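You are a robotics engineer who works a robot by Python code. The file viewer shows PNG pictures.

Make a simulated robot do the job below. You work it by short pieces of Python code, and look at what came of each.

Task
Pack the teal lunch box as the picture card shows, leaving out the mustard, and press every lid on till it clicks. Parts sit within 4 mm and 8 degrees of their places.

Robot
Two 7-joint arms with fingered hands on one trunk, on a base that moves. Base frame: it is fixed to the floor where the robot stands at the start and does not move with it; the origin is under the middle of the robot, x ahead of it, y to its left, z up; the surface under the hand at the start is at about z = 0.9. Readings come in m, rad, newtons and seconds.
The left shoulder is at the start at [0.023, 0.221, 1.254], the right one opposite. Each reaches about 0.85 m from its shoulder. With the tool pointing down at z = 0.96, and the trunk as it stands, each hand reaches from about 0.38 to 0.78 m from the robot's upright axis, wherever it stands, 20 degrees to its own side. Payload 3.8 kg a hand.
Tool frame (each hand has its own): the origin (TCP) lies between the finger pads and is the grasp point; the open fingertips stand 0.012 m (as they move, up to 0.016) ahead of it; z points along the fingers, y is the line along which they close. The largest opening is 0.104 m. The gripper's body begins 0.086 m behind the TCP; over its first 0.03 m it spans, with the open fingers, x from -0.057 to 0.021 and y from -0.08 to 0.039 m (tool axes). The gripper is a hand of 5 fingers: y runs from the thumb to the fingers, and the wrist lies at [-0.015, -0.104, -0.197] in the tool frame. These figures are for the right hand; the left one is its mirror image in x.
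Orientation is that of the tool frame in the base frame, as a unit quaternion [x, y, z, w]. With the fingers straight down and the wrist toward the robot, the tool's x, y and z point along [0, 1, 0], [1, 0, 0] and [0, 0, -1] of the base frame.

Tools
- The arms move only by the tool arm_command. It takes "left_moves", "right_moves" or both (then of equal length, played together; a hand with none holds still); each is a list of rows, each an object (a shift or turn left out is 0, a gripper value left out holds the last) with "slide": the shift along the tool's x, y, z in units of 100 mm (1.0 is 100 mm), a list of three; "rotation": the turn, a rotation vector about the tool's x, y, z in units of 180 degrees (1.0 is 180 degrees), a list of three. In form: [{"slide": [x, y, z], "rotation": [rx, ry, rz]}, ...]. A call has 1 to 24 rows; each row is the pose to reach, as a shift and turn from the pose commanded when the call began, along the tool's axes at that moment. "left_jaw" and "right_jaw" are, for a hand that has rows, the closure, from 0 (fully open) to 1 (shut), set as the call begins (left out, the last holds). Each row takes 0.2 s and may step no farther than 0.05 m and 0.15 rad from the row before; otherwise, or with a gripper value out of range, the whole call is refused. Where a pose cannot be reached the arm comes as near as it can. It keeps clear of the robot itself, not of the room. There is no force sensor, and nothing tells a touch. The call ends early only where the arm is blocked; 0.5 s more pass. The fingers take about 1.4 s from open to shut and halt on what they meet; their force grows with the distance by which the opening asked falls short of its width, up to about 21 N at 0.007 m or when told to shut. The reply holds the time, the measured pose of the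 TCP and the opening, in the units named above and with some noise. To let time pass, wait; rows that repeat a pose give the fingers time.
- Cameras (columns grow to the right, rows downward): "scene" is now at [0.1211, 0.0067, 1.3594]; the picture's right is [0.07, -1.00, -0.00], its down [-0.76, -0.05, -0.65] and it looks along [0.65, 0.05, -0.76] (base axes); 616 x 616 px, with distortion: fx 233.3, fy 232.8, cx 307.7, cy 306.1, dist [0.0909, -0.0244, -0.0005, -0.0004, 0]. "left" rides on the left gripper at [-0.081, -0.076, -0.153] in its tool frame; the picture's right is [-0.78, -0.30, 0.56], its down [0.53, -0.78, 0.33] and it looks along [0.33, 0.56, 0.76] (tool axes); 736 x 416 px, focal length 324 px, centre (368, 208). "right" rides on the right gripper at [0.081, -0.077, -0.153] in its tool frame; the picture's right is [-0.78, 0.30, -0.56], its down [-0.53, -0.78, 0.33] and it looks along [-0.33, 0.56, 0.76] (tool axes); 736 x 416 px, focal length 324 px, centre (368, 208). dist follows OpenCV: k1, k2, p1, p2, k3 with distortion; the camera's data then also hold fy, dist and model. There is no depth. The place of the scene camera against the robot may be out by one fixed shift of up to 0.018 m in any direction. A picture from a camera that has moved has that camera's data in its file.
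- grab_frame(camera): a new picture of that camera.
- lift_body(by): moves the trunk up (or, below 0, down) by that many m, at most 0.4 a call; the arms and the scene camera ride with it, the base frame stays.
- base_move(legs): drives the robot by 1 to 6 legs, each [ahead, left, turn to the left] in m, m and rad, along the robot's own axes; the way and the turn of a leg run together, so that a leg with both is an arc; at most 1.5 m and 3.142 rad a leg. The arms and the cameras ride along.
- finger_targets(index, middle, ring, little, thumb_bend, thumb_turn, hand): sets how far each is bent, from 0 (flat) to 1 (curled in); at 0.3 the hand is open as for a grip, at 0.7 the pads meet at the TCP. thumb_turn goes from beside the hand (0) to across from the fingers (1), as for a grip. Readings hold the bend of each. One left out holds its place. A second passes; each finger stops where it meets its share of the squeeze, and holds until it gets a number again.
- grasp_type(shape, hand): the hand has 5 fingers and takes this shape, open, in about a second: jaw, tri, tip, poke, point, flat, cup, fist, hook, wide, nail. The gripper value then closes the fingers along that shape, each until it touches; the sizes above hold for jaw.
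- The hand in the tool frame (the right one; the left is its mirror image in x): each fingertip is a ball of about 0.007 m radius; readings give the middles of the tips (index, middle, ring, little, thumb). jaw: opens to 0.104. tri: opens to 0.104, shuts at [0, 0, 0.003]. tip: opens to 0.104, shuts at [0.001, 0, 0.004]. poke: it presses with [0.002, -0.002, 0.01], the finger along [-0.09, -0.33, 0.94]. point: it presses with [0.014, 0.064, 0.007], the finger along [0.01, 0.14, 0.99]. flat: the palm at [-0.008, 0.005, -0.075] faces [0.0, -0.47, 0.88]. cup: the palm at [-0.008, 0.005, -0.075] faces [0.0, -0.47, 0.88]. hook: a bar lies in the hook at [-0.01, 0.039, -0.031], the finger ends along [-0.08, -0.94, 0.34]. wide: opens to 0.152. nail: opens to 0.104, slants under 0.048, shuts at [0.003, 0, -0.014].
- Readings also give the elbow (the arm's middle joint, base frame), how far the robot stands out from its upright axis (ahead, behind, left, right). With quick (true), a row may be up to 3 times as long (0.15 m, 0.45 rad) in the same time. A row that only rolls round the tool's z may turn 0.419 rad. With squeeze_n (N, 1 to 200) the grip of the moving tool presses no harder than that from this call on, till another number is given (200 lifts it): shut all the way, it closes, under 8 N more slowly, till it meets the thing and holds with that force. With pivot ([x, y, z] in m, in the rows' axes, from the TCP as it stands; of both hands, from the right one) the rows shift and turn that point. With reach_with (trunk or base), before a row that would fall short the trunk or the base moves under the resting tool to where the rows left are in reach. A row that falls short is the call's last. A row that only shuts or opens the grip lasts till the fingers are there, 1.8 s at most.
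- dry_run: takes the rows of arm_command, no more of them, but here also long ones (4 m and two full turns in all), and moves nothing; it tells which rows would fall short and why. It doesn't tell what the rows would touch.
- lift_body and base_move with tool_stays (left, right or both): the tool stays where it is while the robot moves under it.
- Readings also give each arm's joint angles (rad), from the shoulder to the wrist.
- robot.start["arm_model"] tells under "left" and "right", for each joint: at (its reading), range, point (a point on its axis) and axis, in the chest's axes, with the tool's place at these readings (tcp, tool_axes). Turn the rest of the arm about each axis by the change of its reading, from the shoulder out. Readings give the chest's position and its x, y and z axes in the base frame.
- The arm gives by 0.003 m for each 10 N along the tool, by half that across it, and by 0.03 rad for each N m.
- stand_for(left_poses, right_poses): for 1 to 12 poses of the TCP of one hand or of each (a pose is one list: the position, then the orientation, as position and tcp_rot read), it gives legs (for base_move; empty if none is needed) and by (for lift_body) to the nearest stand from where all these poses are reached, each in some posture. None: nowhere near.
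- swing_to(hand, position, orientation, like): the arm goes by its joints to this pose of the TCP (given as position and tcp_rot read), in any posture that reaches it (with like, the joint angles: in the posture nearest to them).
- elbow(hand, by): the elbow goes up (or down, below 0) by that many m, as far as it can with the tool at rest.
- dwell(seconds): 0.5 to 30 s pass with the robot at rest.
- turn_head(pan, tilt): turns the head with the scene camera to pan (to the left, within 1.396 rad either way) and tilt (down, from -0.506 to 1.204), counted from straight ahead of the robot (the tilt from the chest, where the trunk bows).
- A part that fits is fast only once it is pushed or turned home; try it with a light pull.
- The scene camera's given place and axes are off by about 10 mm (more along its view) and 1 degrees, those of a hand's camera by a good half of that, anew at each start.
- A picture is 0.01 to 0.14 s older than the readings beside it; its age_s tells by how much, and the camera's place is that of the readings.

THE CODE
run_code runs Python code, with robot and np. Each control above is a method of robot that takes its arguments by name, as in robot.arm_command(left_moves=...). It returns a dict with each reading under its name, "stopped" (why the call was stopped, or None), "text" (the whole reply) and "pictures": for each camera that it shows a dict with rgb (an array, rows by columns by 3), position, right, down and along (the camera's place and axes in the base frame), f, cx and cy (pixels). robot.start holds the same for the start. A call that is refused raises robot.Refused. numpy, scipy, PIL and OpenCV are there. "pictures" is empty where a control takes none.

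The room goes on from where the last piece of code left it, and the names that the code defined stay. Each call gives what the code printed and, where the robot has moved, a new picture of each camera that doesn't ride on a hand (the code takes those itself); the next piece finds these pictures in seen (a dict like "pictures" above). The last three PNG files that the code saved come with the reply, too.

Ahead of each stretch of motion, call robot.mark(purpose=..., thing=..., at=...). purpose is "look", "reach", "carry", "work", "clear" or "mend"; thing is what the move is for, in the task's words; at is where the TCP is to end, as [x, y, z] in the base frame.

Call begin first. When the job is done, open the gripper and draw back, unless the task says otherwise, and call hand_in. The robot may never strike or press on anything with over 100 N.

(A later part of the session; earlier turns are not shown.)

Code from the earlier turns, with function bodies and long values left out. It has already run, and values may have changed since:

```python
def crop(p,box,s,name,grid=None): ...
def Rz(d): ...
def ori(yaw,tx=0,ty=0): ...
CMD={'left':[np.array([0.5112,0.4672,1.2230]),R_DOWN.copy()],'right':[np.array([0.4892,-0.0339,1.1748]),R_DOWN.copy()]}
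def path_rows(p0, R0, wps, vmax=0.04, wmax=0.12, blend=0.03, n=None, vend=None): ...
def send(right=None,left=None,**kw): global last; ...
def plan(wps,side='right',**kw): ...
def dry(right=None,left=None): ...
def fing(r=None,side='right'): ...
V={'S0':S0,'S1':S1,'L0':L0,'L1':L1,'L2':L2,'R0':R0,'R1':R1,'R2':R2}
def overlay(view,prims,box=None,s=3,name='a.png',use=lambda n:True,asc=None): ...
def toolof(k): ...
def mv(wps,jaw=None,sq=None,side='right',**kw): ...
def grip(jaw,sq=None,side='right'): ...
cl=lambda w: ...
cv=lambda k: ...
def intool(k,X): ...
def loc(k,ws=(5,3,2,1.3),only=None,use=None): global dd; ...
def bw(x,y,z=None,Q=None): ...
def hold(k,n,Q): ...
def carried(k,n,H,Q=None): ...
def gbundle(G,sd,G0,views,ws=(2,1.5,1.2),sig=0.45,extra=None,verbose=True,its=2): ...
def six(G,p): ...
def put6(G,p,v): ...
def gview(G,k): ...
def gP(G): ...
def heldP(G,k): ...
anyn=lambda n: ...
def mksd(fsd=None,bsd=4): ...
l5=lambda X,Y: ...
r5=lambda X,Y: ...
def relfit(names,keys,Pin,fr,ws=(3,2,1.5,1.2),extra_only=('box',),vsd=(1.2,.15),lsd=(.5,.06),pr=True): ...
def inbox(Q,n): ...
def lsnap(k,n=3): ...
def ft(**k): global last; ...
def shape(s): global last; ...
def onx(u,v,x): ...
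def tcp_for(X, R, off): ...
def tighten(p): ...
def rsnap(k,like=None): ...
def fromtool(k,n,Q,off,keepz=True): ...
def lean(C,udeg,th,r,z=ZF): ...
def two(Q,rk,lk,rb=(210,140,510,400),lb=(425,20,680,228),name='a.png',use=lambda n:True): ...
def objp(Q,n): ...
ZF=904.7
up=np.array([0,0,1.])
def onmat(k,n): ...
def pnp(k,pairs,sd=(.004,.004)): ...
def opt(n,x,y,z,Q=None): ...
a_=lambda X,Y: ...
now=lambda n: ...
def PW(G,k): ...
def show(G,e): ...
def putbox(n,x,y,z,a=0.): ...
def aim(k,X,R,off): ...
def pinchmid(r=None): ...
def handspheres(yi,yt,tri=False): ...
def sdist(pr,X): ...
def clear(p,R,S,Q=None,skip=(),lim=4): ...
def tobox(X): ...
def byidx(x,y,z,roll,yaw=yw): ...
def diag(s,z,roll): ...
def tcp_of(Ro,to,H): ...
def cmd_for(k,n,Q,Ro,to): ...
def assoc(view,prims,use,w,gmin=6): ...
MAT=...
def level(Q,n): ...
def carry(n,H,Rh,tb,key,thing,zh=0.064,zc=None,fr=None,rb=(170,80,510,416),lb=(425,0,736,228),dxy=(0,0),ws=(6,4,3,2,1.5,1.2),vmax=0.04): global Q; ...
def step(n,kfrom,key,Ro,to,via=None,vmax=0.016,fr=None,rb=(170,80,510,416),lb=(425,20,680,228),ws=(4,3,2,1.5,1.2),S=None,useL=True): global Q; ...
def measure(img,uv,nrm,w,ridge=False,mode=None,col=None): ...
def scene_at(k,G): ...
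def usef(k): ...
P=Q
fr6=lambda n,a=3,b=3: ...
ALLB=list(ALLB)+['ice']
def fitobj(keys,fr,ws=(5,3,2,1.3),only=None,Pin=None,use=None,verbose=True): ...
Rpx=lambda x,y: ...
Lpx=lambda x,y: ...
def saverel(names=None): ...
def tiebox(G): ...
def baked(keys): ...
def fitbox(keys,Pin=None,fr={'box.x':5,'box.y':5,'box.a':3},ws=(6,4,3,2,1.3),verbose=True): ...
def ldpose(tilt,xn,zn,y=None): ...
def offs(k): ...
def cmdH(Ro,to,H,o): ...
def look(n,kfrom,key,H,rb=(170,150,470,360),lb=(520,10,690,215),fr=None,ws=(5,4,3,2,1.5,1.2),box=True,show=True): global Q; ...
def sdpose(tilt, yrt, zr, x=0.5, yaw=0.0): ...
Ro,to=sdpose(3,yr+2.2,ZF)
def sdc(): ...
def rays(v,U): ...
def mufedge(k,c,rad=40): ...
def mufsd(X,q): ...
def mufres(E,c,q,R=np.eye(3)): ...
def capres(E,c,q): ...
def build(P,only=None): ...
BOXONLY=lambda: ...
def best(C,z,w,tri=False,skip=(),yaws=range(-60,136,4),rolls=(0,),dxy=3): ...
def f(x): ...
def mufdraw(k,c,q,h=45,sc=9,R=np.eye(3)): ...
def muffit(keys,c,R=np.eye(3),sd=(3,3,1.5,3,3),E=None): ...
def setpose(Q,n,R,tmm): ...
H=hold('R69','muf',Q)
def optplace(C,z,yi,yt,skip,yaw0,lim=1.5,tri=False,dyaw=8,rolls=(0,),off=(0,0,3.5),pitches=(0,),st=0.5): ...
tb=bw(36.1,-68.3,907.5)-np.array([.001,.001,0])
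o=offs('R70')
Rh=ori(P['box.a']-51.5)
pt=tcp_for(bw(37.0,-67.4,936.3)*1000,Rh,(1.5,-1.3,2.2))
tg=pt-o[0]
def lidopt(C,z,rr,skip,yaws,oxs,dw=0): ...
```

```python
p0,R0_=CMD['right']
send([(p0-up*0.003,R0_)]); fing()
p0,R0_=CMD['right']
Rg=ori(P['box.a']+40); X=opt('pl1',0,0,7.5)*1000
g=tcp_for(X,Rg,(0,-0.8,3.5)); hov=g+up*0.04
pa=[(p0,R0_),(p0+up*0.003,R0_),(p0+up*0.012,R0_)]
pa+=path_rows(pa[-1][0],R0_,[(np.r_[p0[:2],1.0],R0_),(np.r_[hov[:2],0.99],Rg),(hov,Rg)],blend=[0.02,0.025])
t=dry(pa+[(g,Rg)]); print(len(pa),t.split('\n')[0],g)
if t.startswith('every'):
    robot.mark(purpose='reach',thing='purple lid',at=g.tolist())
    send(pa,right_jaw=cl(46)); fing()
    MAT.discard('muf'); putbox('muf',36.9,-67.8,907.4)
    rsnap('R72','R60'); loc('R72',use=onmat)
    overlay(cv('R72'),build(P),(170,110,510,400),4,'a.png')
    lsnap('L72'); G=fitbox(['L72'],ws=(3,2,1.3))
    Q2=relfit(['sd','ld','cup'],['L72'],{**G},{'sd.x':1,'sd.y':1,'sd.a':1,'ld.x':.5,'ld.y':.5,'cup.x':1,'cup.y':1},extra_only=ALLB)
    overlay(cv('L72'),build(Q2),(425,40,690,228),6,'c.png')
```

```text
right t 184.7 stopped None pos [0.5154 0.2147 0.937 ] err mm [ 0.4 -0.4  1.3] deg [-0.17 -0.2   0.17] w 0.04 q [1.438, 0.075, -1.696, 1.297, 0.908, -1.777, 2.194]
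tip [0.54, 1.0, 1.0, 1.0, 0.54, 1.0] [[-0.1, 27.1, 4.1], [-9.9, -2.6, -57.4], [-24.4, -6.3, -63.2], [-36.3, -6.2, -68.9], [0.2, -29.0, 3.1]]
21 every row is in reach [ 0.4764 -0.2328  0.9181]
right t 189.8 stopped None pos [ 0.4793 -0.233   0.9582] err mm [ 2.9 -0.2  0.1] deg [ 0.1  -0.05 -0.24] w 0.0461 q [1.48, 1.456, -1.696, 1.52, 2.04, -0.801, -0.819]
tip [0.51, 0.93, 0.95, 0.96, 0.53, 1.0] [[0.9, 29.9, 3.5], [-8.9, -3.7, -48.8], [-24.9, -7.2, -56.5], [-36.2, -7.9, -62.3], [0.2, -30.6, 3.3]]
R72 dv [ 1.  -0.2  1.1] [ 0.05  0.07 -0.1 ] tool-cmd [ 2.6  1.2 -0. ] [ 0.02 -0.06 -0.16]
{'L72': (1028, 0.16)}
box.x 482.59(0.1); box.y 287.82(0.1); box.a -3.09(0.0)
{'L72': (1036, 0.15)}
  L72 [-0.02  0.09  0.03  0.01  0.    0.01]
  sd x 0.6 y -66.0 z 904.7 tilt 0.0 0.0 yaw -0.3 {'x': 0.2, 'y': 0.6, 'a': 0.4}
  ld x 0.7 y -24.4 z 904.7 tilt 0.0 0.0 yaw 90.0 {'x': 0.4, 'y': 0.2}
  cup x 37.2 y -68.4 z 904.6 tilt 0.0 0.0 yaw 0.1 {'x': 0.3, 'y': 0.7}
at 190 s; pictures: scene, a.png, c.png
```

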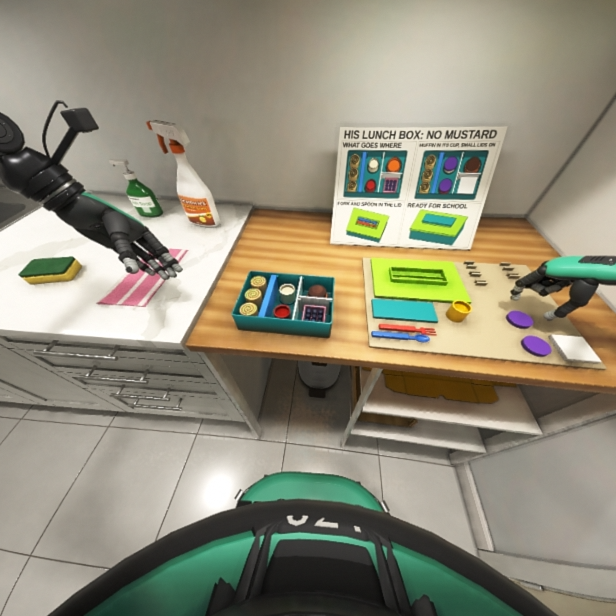

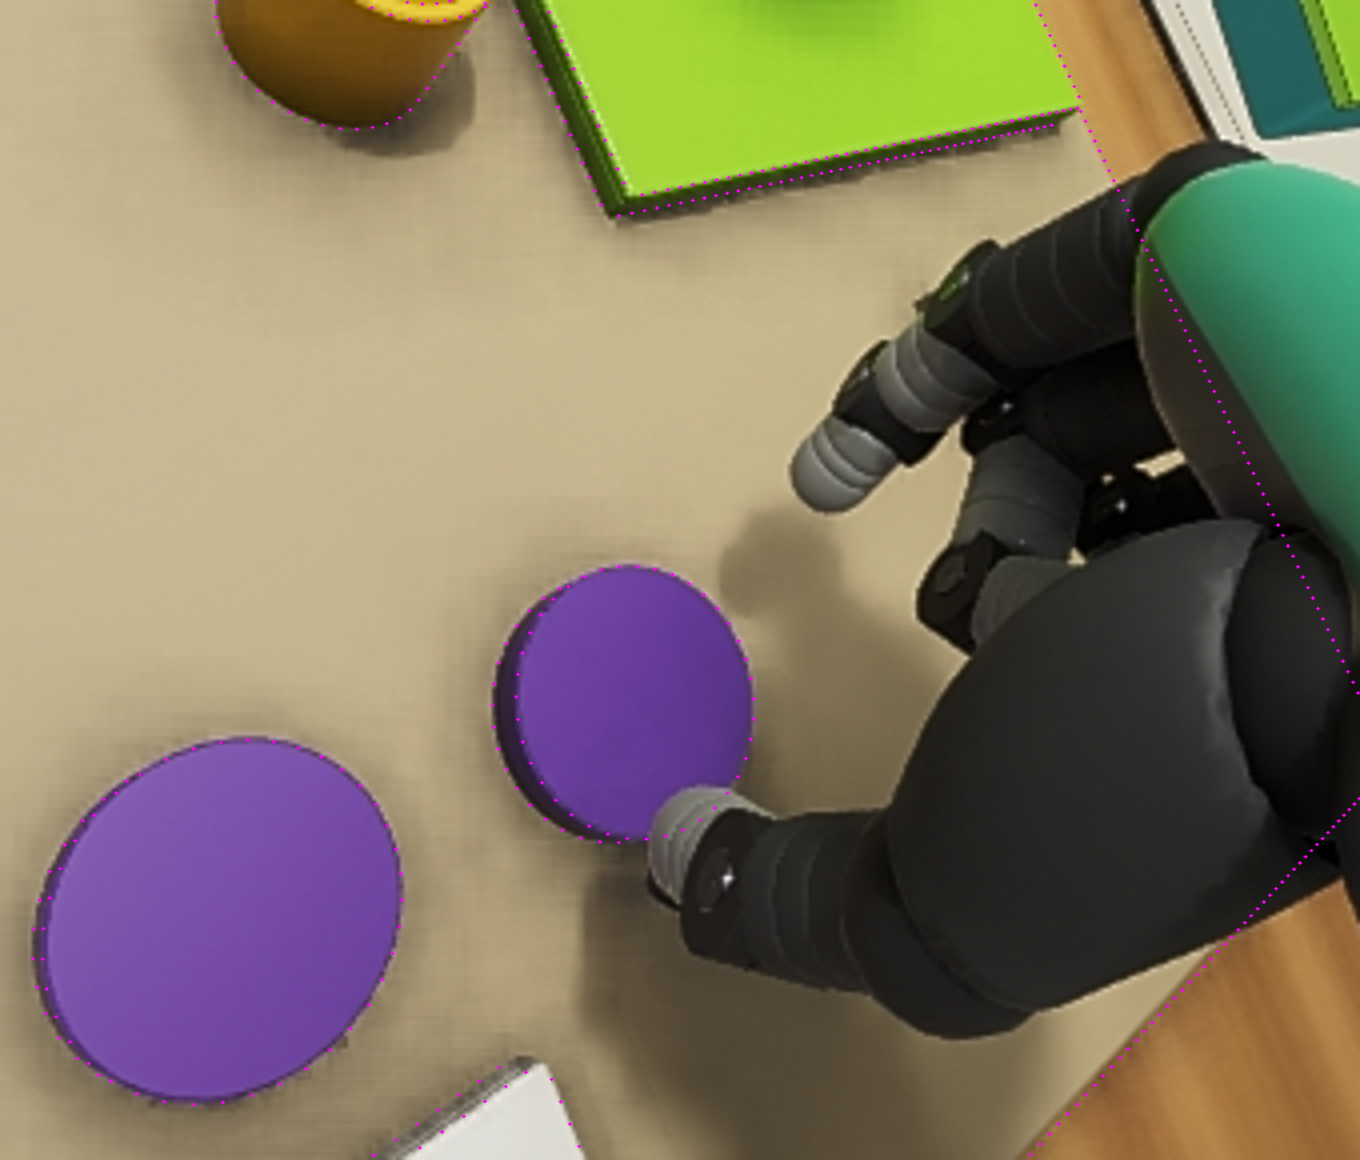

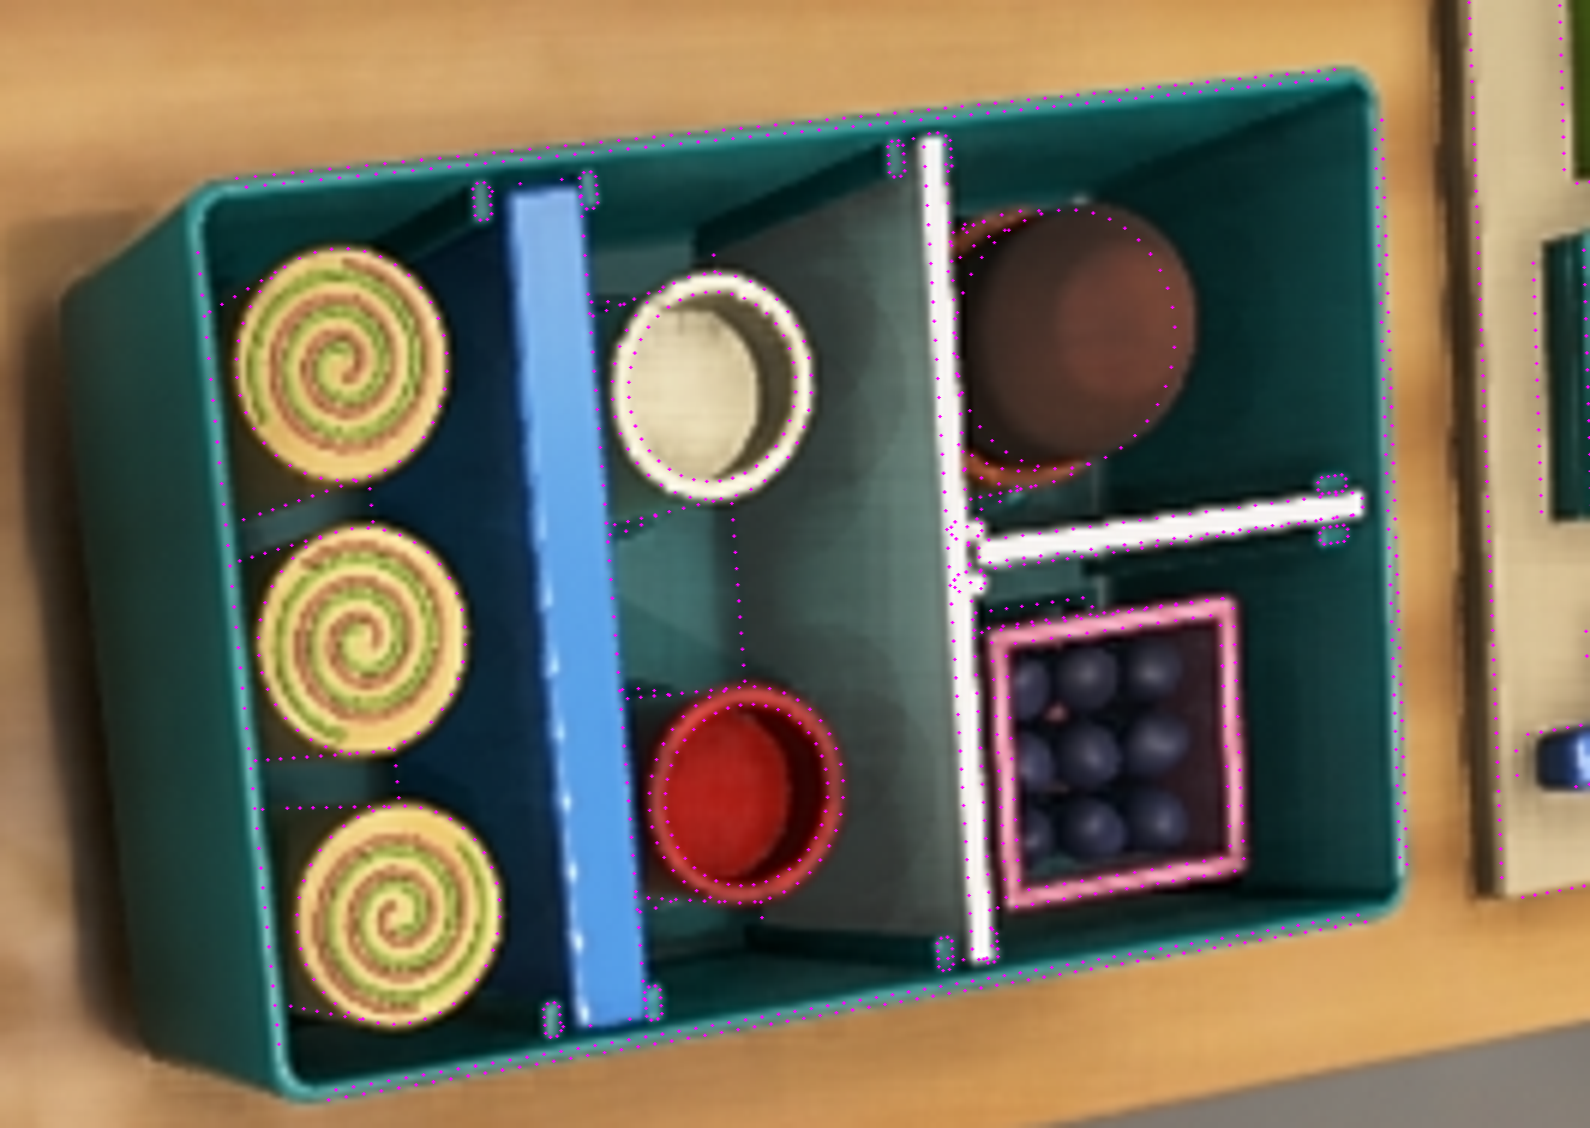

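```python
P.update(G)
for n in ('sd','ld','cup'):
    for a in 'xya': P[n+'.'+a]=Q2[n+'.'+a]
ALLB.append('muf'); saverel()
print([ (p['name'],{k:v for k,v in p.items() if k not in('R','t','name')}) for p in build(P) if p['name'][:3] in('pl1','may')])
Q=fitobj(['R72'],{'pl1.x':2,'pl1.y':2,'pl2.x':2,'pl2.y':2})
for k in ('pl1.x','pl1.y','pl2.x','pl2.y'): P[k]=Q[k]
X=opt('pl1',0,0,0)*1000
g=aim('R72',X,Rg,(0.3,-0.6,11.7))+np.array([0.0008,0,0]); print(g)
robot.mark(purpose='reach',thing='purple lid',at=g.tolist())
mv([(g+up*0.012,Rg),(g,Rg)],jaw=cl(54),vmax=0.016,blend=0.004); fing()
rsnap('R73','R72'); loc('R73',use=onmat); print(intool('R73',X))
overlay(cv('R73'),build(P),(230,130,480,370),5,'a.png')
```

```text
[('mayo', {'kind': 'cyl', 'r': 0.01894988680702125, 'r0': 0.01894988680702125, 'z0': 0.0, 'z1': 0.03564783407362743, 'edges': 'tvb', 'solid': True}), ('mayo/i', {'kind': 'cyl', 'r': 0.015893673806510147, 'r0': 0.015893673806510147, 'z0': 0.0, 'z1': 0.03564783407362743, 'edges': 't', 'solid': False}), ('pl1', {'kind': 'cyl', 'r': 0.02233228181026324, 'r0': 0.02233228181026324, 'z0': 0.0, 'z1': 0.009555732135611368, 'edges': 'tb', 'solid': True})]
{'R72': (103, 0.18)}
pl1.x 475.87(0.2); pl1.y -233.23(0.2); pl2.x 407.75(0.1); pl2.y -230.36(0.1)
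[ 0.4748 -0.2343  0.9189]
right t 191.1 stopped None pos [ 0.4753 -0.2342  0.9203] err mm [0.5 0.1 1.4] deg [ 0.1  -0.05 -0.29] w 0.0537 q [1.484, 1.421, -1.815, 1.478, 2.124, -0.705, -0.911]
tip [0.48, 0.93, 0.95, 0.96, 0.49, 1.0] [[-0.3, 34.8, 4.1], [-8.9, -3.7, -48.8], [-24.9, -7.2, -56.5], [-36.2, -7.9, -62.3], [-0.2, -35.4, 3.2]]
R73 dv [ 0.5 -0.3 -0.6] [ 0.02  0.1  -0.06] tool-cmd [ 2.2  1.8 -0.1] [ 0.03 -0.12 -0.19]
[ 0.1124 -1.333  11.6504]
at 191 s; pictures: scene, a.png
```

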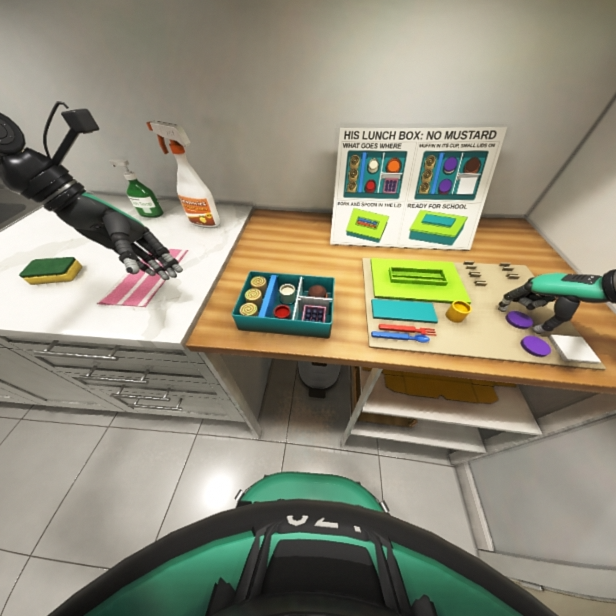

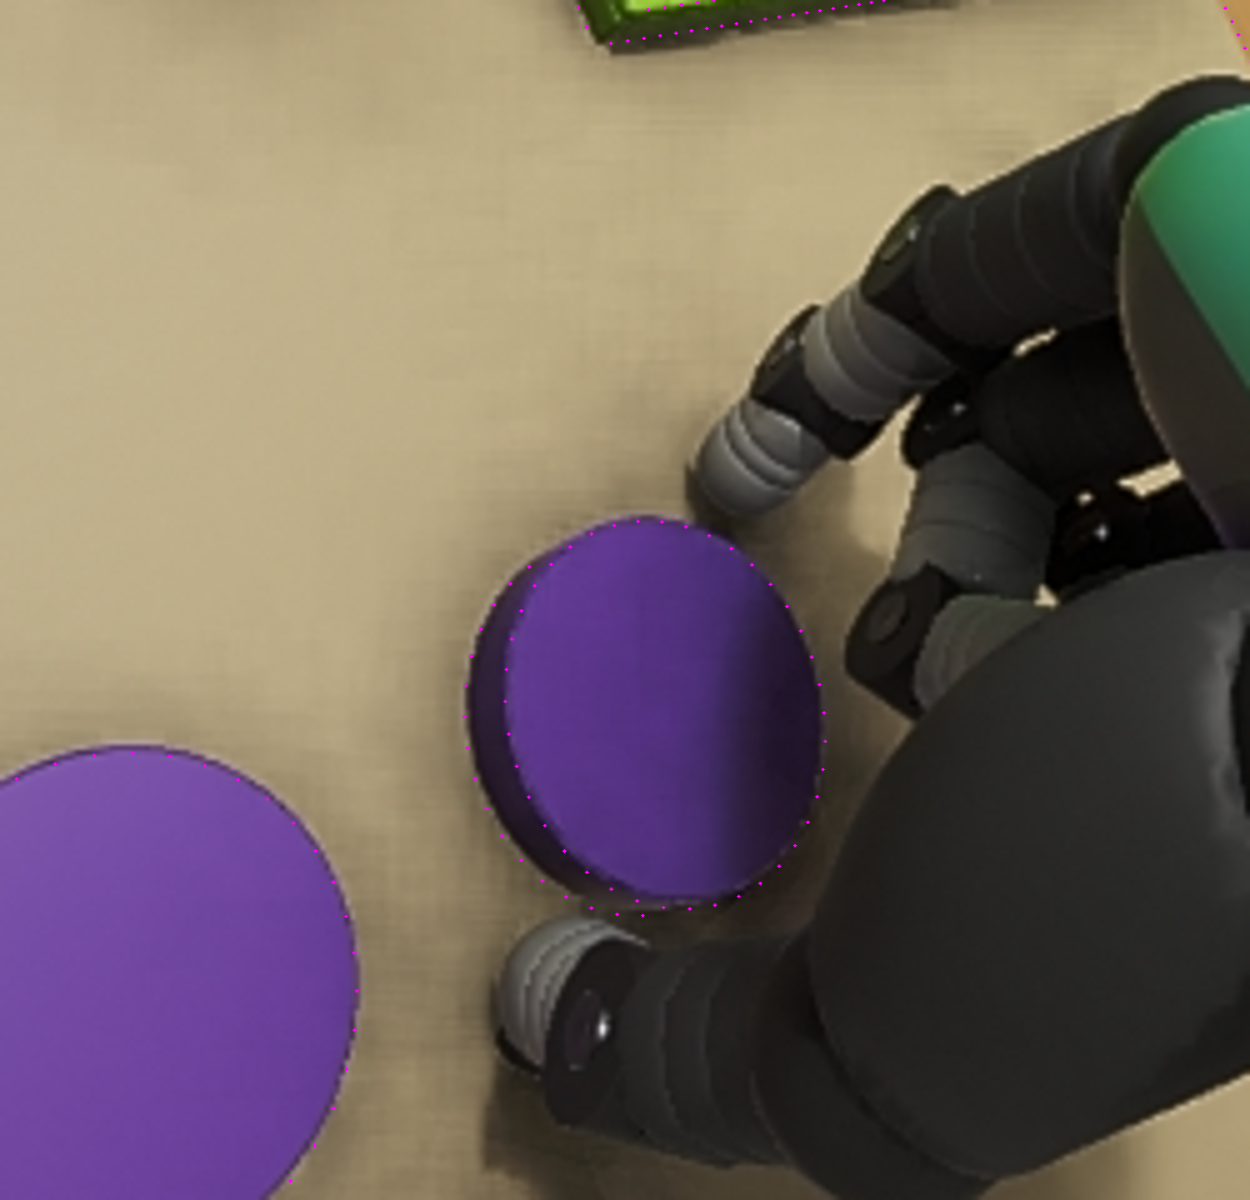

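```python
grip(1.0,5)
rsnap('R74','R73'); loc('R74',use=lambda k,n:onmat(k,n) and not n.startswith('pl1'))
Q=fitobj(['R74'],{'pl1.x':2,'pl1.y':2,'pl1.z':1,'pl1.rx':3,'pl1.ry':3},Pin={**P,'pl1.rx':0,'pl1.ry':0})
H=hold('R74','pl1',Q); print(H[1]*1000)
overlay(cv('R74'),build(Q),(230,130,480,370),5,'a.png')
```

```text
right t 191.8 stopped None pos [ 0.4749 -0.2343  0.9206] err mm [0.1 0.  1.7] deg [ 0.    0.   -0.29] w 0.0424 q [1.485, 1.421, -1.815, 1.478, 2.122, -0.707, -0.908]
tip [0.53, 0.93, 0.95, 0.96, 0.54, 1.0] [[0.3, 28.3, 4.0], [-8.9, -3.7, -48.8], [-24.9, -7.2, -56.5], [-36.2, -7.9, -62.3], [-0.7, -30.0, 4.2]]
R74 dv [ 0.6 -0.2 -0.7] [ 0.    0.11 -0.05] tool-cmd [1.8 1.8 0.2] [ 0.01 -0.06 -0.22]
{'R74': (38, 0.21)}
pl1.x 476.31(0.7); pl1.y -232.56(0.3); pl1.z 906.89(0.8); pl1.rx -0.23(1.6); pl1.ry 0.47(1.0)
[ 0.1264 -0.2054 12.1398]
at 192 s; pictures: scene, a.png
```

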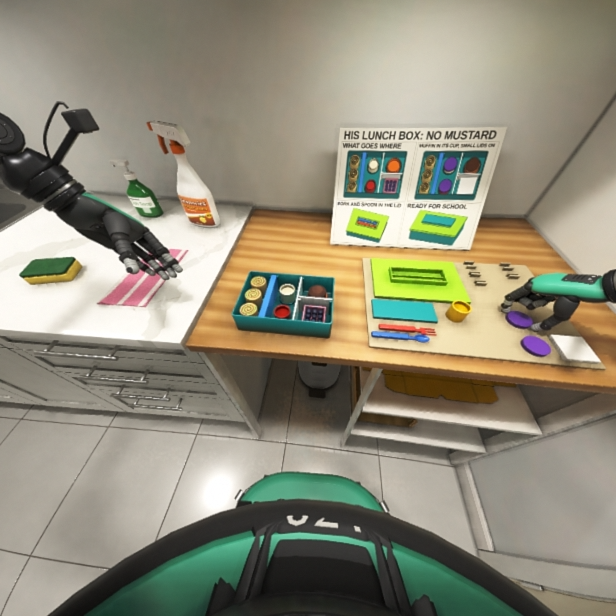

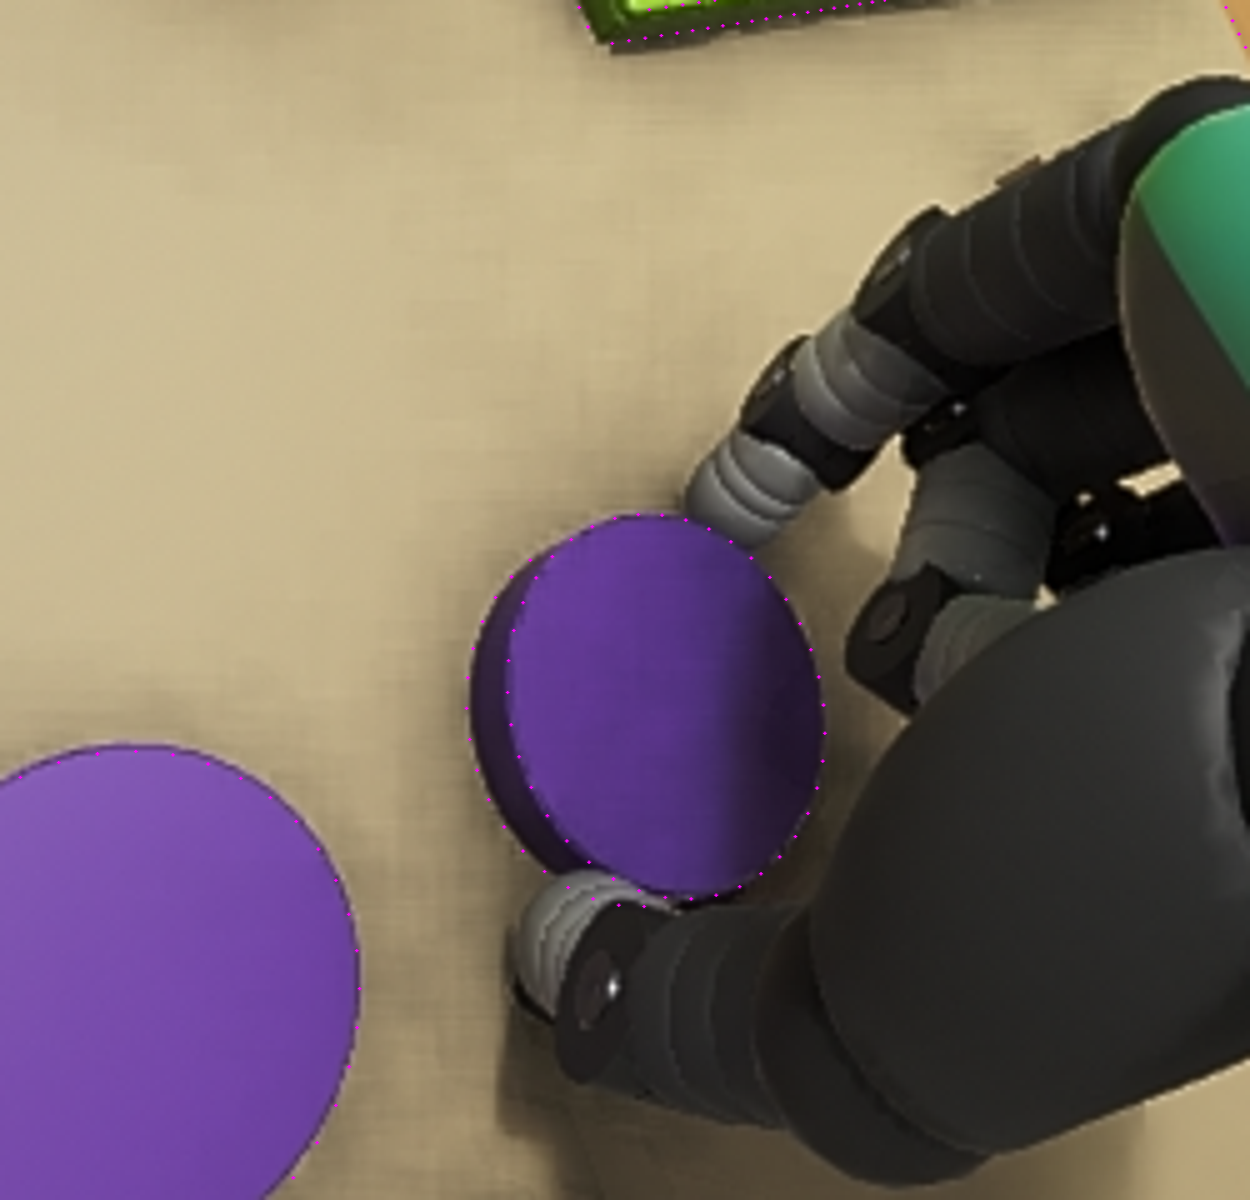

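```python
p0,R0_=CMD['right']
robot.mark(purpose='carry',thing='purple lid',at=(bw(35.2,7.2,950)).tolist())
send([(p0+up*0.0005,R0_),(p0+up*0.003,R0_),(p0+up*0.011,R0_),(p0+up*0.02,R0_)],right_jaw=1.0,squeeze_n=8); fing()
rsnap('R75','R74'); loc('R75',use=lambda k,n:onmat(k,n) and not n.startswith('pl1'))
Q=fitobj(['R75'],{'pl1.x':2,'pl1.y':2,'pl1.z':1,'pl1.rx':3,'pl1.ry':3},Pin=carried('R75','pl1',H,P))
H=hold('R75','pl1',Q); print(H[1]*1000)
overlay(cv('R75'),build(Q),(230,130,480,370),5,'a.png')
```

```text
right t 193.1 stopped None pos [ 0.4753 -0.2365  0.9397] err mm [ 0.5 -2.2  0.8] deg [-0.05 -0.1  -0.29] w 0.0395 q [1.511, 1.445, -1.791, 1.504, 2.084, -0.749, -0.867]
tip [0.55, 0.99, 1.0, 1.0, 0.55, 1.0] [[1.2, 25.4, 4.1], [-9.2, -3.8, -55.8], [-24.6, -7.2, -63.3], [-35.1, -7.2, -68.9], [0.4, -28.1, 3.0]]
R75 dv [ 0.8  0.2 -0.2] [ 0.03 -0.01 -0.08] tool-cmd [ 1.3  0.7 -0.4] [-0.01 -0.05 -0.19]
{'R75': (40, 0.15)}
pl1.x 475.70(0.7); pl1.y -233.35(0.3); pl1.z 926.06(0.8); pl1.rx 0.21(1.5); pl1.ry 0.68(0.9)
[ 0.4126 -0.1443 12.4333]
at 193 s; pictures: scene, a.png
```

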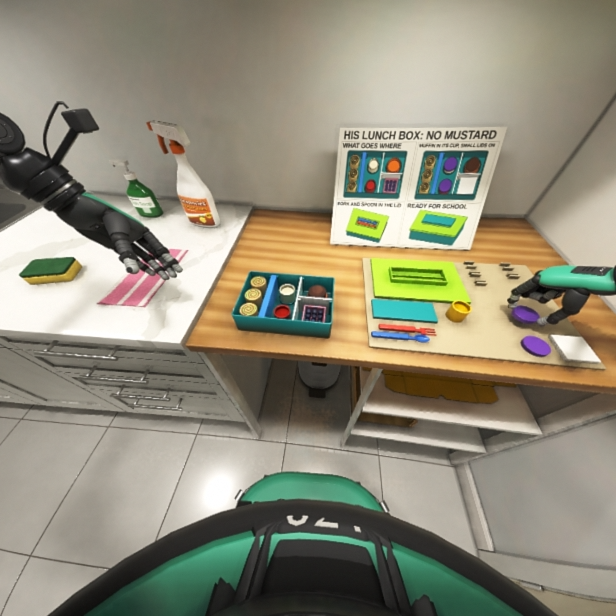

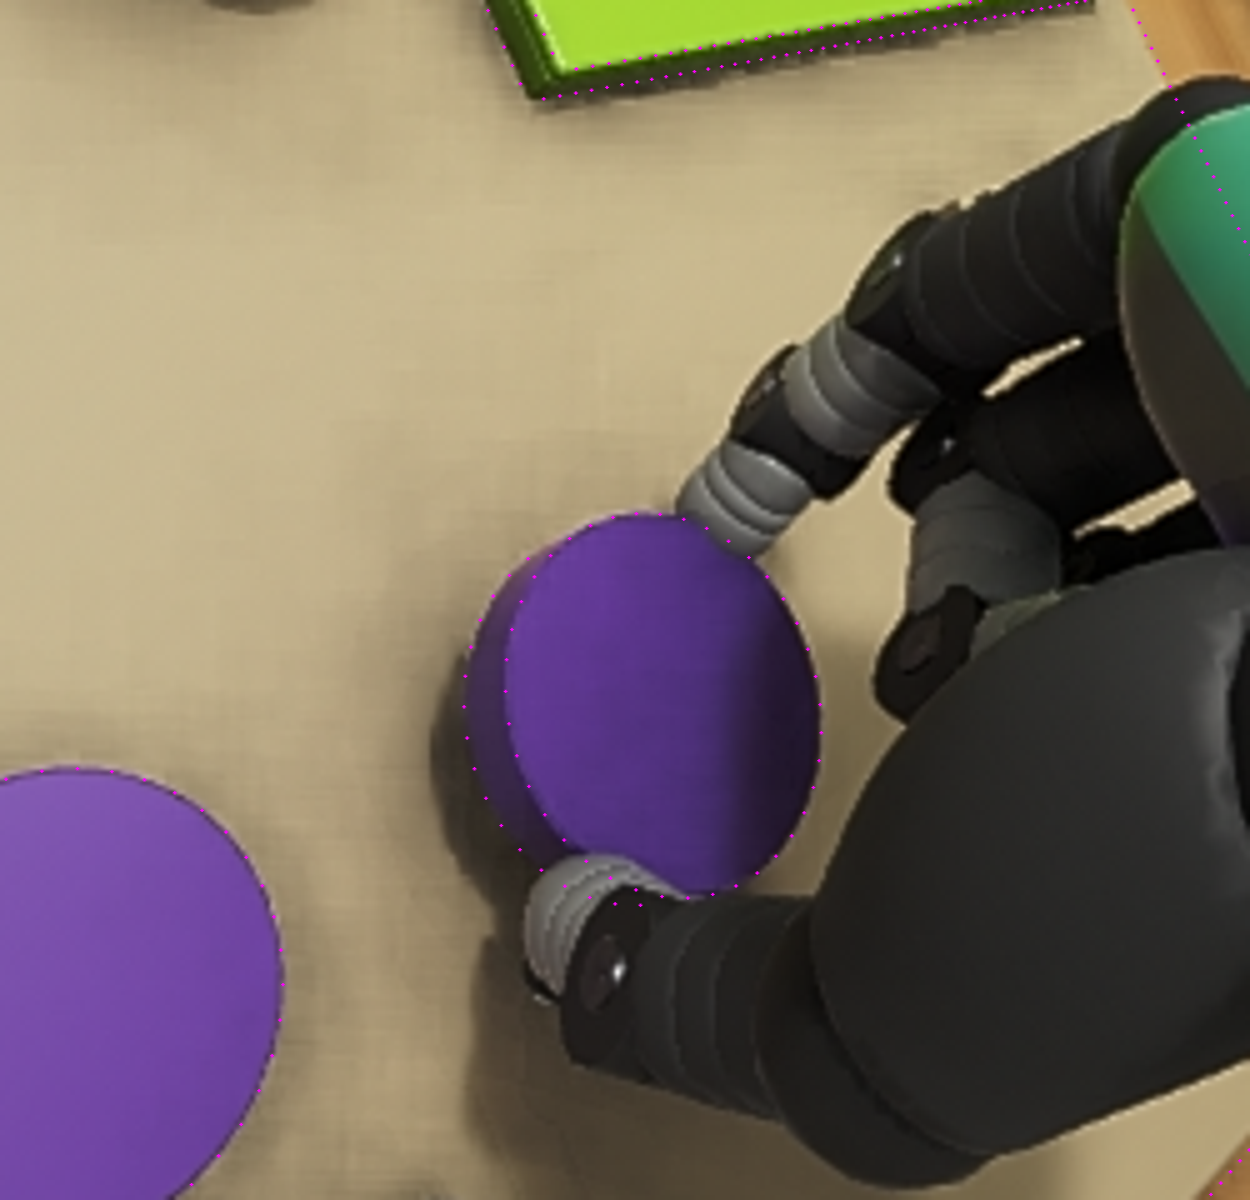

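```python
Cm=tobox(objp(P,'mayo'))[:2]; ZP=ZF+P['mayo.h']; print(Cm,ZP)
Ro=level(Q,'pl1'); Rh=Ro@H[0].T
print(lidopt(Cm,946.5,26.8,('mayo',),range(30,50),(0,)))
tb=bw(Cm[0],Cm[1],ZP)-np.array([.001,.0015,0])
p0,R0_=CMD['right']; tg=tb-Rh@H[1]; hov=tg+up*0.021
pa=plan([(p0+up*0.055+np.array([0,0.02,0]),R0_),(np.r_[hov[0],hov[1]-0.02,0.995],Rh),(hov,Rh)],blend=[0.03,0.018])
t=dry(pa+[(tg,Rh)]).split('\n')[0]; print(len(pa),t,[round(p[0][2]*1000-12.4) for p in pa],[round(p[0][1]*1000) for p in pa])
if t.startswith('every'):
    robot.mark(purpose='carry',thing='purple lid',at=tg.tolist())
    send(pa); fing(); MAT.discard('pl1')
    frl=lambda n:{n+'.x':2,n+'.y':2,n+'.z':1,n+'.rx':3,n+'.ry':3}
    look('pl1','75','76',H,rb=(230,130,500,370),lb=(480,10,650,215),fr=frl('pl1'))
```

```text
Traceback (most recent call last):
  File "code118", line 1, in <module>
    Cm=tobox(objp(P,'mayo'))[:2]; ZP=ZF+P['mayo.h']; print(Cm,ZP)
                                        ~^^^^^^^^^^
KeyError: 'mayo.h'
at 193 s; pictures: none, as the robot has not moved
```

```python
print({k:round(v,2) for k,v in P.items() if k.split('.')[0] in('pot','pl','plid')})
Cm=tobox(objp(P,'mayo'))[:2]; ZP=940.3
Ro=level(Q,'pl1'); Rh=Ro@H[0].T
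print(lidopt(Cm,946.5,26.8,('mayo',),range(30,50),(0,)))
tb=bw(Cm[0],Cm[1],ZP)-np.array([.001,.0015,0])
p0,R0_=CMD['right']; tg=tb-Rh@H[1]; hov=tg+up*0.021
pa=plan([(p0+up*0.055+np.array([0,0.02,0]),R0_),(np.r_[hov[0],hov[1]-0.02,0.995],Rh),(hov,Rh)],blend=[0.03,0.018])
t=dry(pa+[(tg,Rh)]).split('\n')[0]; print(len(pa),t,[round(p[0][2]*1000-12.4) for p in pa],[round(p[0][1]*1000) for p in pa])
frl=lambda n:{n+'.x':2,n+'.y':2,n+'.z':1,n+'.rx':3,n+'.ry':3}
if t.startswith('every'):
    robot.mark(purpose='carry',thing='purple lid',at=tg.tolist())
    send(pa); fing(); MAT.discard('pl1')
    look('pl1','75','76',H,rb=(230,130,500,370),lb=(480,10,650,215),fr=frl('pl1'))
```

```text
{'pot.r': 18.95, 'pot.h': 35.65, 'pot.ri': 15.89, 'pl.r': 22.33, 'pl.h': 9.56, 'pl.t': 9.56}
[(-0.1, 42, 0, 'idx', 'box/rib1')]
17 every row is in reach [939, 966, 982, 982, 982, 982, 982, 982, 982, 982, 982, 982, 982, 983, 980, 967, 961] [-230, -218, -185, -147, -109, -71, -33, 5, 44, 82, 120, 158, 196, 234, 269, 286, 291]
right t 196.9 stopped None pos [0.5186 0.2916 0.9733] err mm [ 1.3  0.2 -0.4] deg [ 0.01  0.06 -0.05] w 0.0381 q [1.583, 0.319, -1.768, 1.557, 1.063, -0.864, 0.824]
tip [0.55, 1.0, 1.0, 1.0, 0.55, 1.0] [[-0.5, 25.9, 4.6], [-8.9, -2.3, -59.5], [-24.5, -4.3, -65.7], [-37.8, -4.9, -70.7], [0.4, -28.1, 3.0]]
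box moved [-0.06  0.18  0.05]
{'R76': (709, 0.24), 'L76': (775, 0.15)}
  R76 [-0.48 -0.37  1.34  0.04 -0.12 -0.12]  L76 [ 0.09 -0.1   0.    0.01  0.    0.02]
  pl1 x 35.2 y 7.0 z 960.7 tilt 0.3 -1.1 yaw 3.1 {'x': 0.5, 'y': 0.3, 'z': 0.6, 'rx': 1.3, 'ry': 1.3}
hold [ 0.4126 -0.1443 12.4333] [-0.6198  0.3007 12.8173] tool-cmd [ 0.1  1.9 -0.2]
at 197 s; pictures: scene, a.png
```

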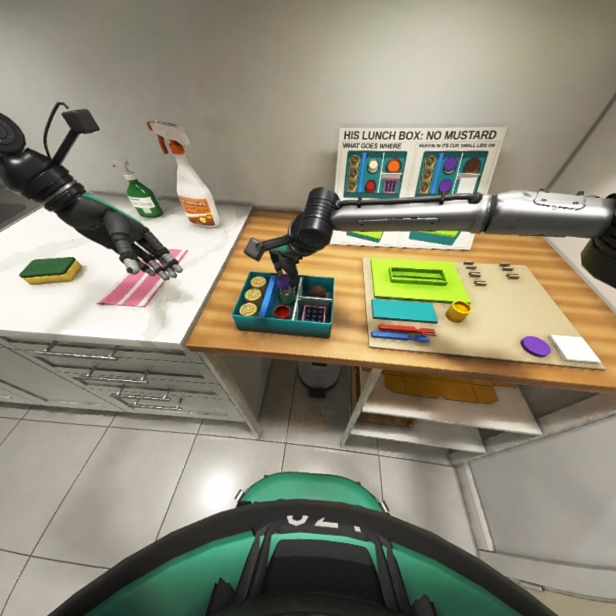

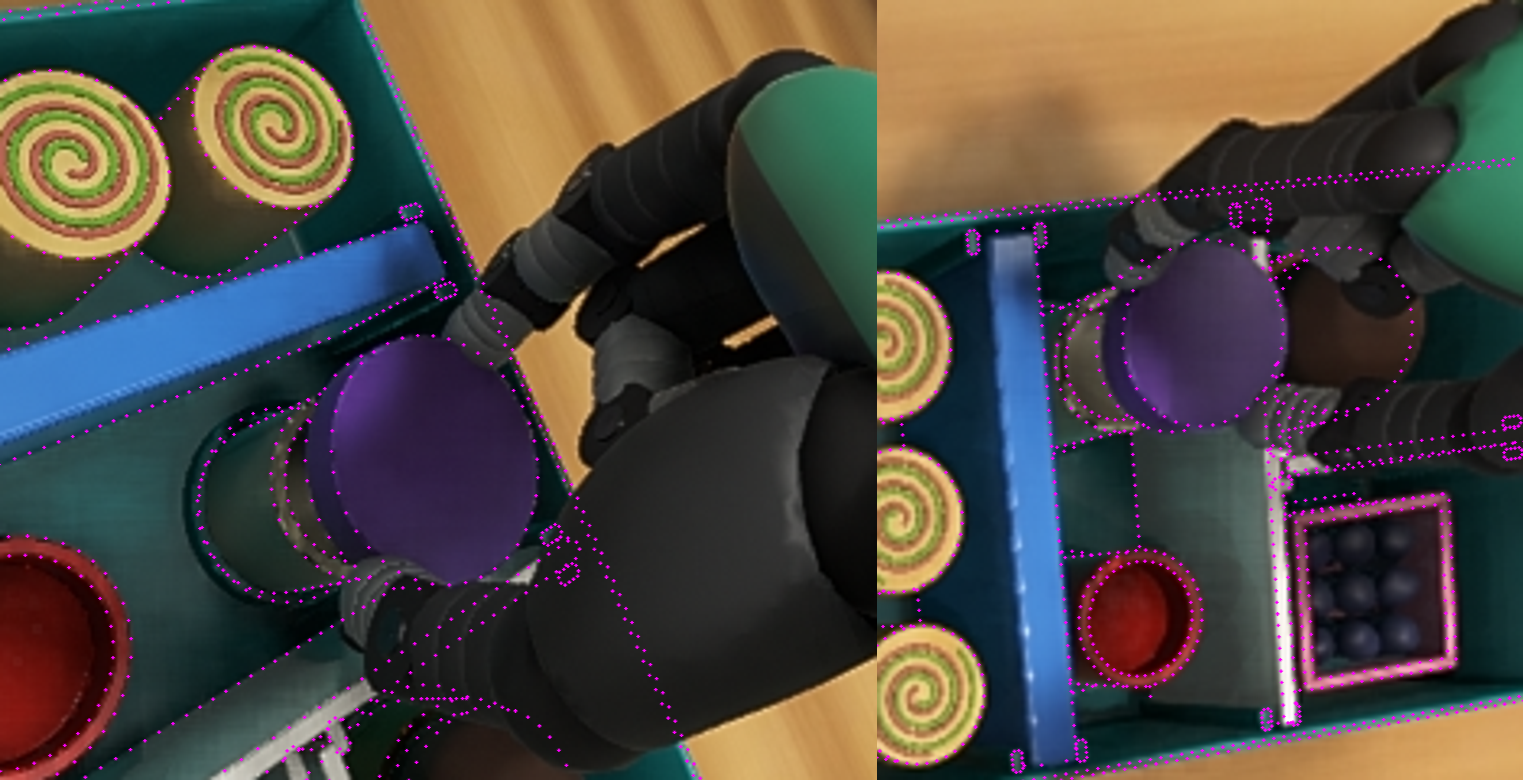

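```python
Q3=relfit(['mayo','red'],['L72','L67'],dict(P),{'mayo.x':1,'mayo.y':1,'red.x':1,'red.y':1},extra_only=ALLB)
for n in ('mayo','red'):
    for a in 'xy': P[n+'.'+a]=Q3[n+'.'+a]
saverel(); Cm=tobox(objp(P,'mayo'))[:2]
H=hold('R76','pl1',Q); o=offs('R76')
def lidcmd(n,C,z,H,o,yaw):
    Ro=level(Q,n); Rh=Ro@H[0].T; ya=np.degrees(np.arctan2(Rh[1,1],Rh[0,1])); Ro=Rz(P['box.a']+yaw-ya)@Ro
    return cmdH(Ro,bw(C[0],C[1],z),H,o)
w=lidcmd('pl1',Cm,942.3,H,o,41.5); print(clear(w[0]+o[0],w[1],handspheres(25.9,-28.1),skip=('pl1','mayo'),lim=2.5))
mv([w],vmax=0.009); fing()
look('pl1','76','77',H,rb=(230,130,500,370),lb=(480,10,650,215),fr=frl('pl1'))
```

```text
{'L72': (1049, 0.15), 'L67': (1035, 0.15)}
  L72 [-0.01  0.1   0.02  0.01  0.    0.01]  L67 [ 0.03 -0.02  0.01  0.01  0.    0.02]
  mayo x 35.2 y 7.3 z 904.5 tilt 0.0 0.0 yaw 0.1 {'x': 0.2, 'y': 0.2}
  red x -35.3 y 6.6 z 904.7 tilt 0.0 0.0 yaw -0.0 {'x': 0.2, 'y': 0.2}
{'thb-ld': 2.4}
right t 198.2 stopped None pos [0.5185 0.2923 0.9542] err mm [ 0.9  0.6 -1.1] deg [ 0.24 -0.2   0.06] w 0.0383 q [1.55, 0.307, -1.777, 1.517, 1.075, -0.827, 0.768]
tip [0.55, 1.0, 1.0, 1.0, 0.55, 1.0] [[-0.3, 25.5, 3.3], [-8.9, -2.3, -59.5], [-24.5, -4.3, -65.7], [-37.8, -4.9, -70.7], [-2.0, -28.3, 2.9]]
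box moved [-0.11 -0.09  0.04]
{'R77': (671, 0.28), 'L77': (736, 0.14)}
  R77 [ 0.79  0.18 -0.04  0.06 -0.09 -0.05]  L77 [ 0.11  0.11  0.02  0.01 -0.    0.01]
  pl1 x 36.0 y 6.8 z 943.4 tilt -0.3 0.4 yaw 4.8 {'x': 0.5, 'y': 0.4, 'z': 0.6, 'rx': 1.5, 'ry': 1.2}
hold [-0.6198  0.3007 12.8173] [-0.6126 -0.5792 11.4106] tool-cmd [ 1.4  1.9 -0.5]
at 198 s; pictures: scene, a.png
```

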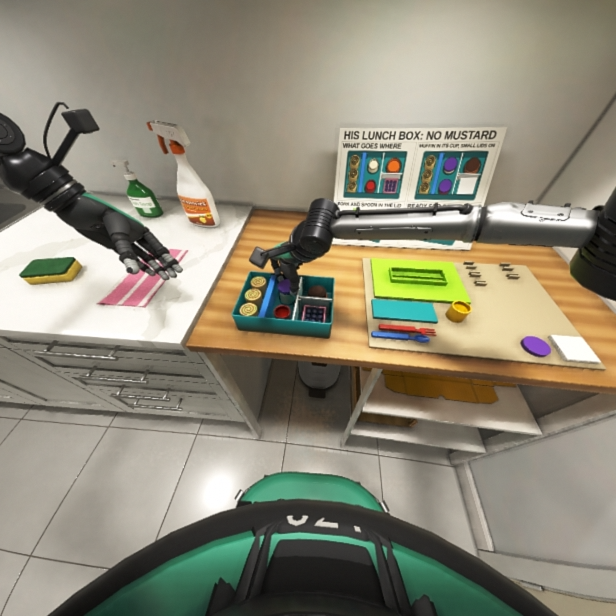

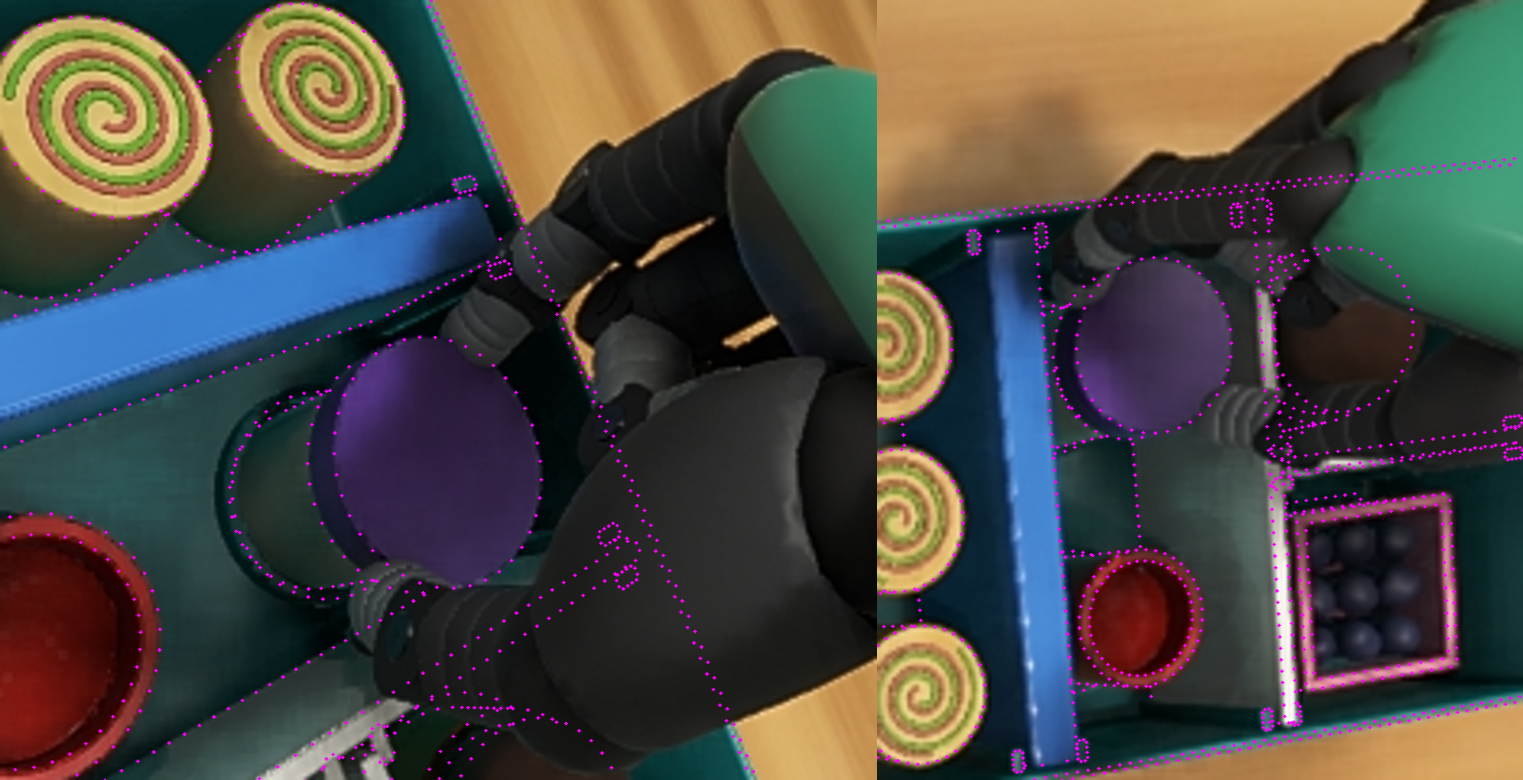

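```python
H=hold('R77','pl1',Q); o=offs('R77')
w1=lidcmd('pl1',Cm,942.0,H,o,41.5); w=lidcmd('pl1',Cm,937.8,H,o,41.5); print(clear(w[0]+o[0],w[1],handspheres(25.9,-28.1),skip=('pl1','mayo'),lim=2.5),(w[0]-CMD['right'][0])*1000)
send([w1,((w1[0]+w[0])/2,w[1]),w]); fing()
look('pl1','77','78',H,rb=(230,130,500,370),lb=(480,10,650,215),fr={**frl('pl1'),'mayo.x':1,'mayo.y':1}); print(inbox(Q,'mayo'))
```

```text
{'idx-box/wx0': 0.7, 'idx-ice': 0.5, 'thb-ld': -0.3, 'idx-box/rib1': -0.8} [-0.8122  0.4271 -5.6065]
right t 199.1 stopped None pos [0.5171 0.2915 0.9496] err mm [ 0.3 -0.7 -0.1] deg [-0.09  0.17  0.1 ] w 0.0383 q [1.541, 0.307, -1.78, 1.517, 1.063, -0.824, 0.775]
tip [0.55, 1.0, 1.0, 1.0, 0.55, 1.0] [[-0.3, 25.5, 3.3], [-8.9, -2.3, -59.5], [-24.5, -4.3, -65.7], [-37.8, -4.9, -70.7], [-0.6, -28.2, 2.8]]
box moved [-0.07 -0.02  0.04]
{'R78': (658, 0.29), 'L78': (723, 0.14)}
  R78 [ 0.5  -0.81  0.25  0.09 -0.02 -0.03]  L78 [0.09 0.07 0.01 0.01 0.   0.02]
  pl1 x 35.0 y 7.1 z 938.6 tilt -0.4 -0.5 yaw 4.8 {'x': 0.5, 'y': 0.4, 'z': 0.6, 'rx': 1.5, 'ry': 1.3}
hold [-0.6126 -0.5792 11.4106] [-0.4412 -0.2699 11.661 ] tool-cmd [1.1 1.4 0.6]
x 34.7 y 7.1 z 904.5 tilt 0.0 0.0 yaw 0.1
at 199 s; pictures: scene, a.png
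```

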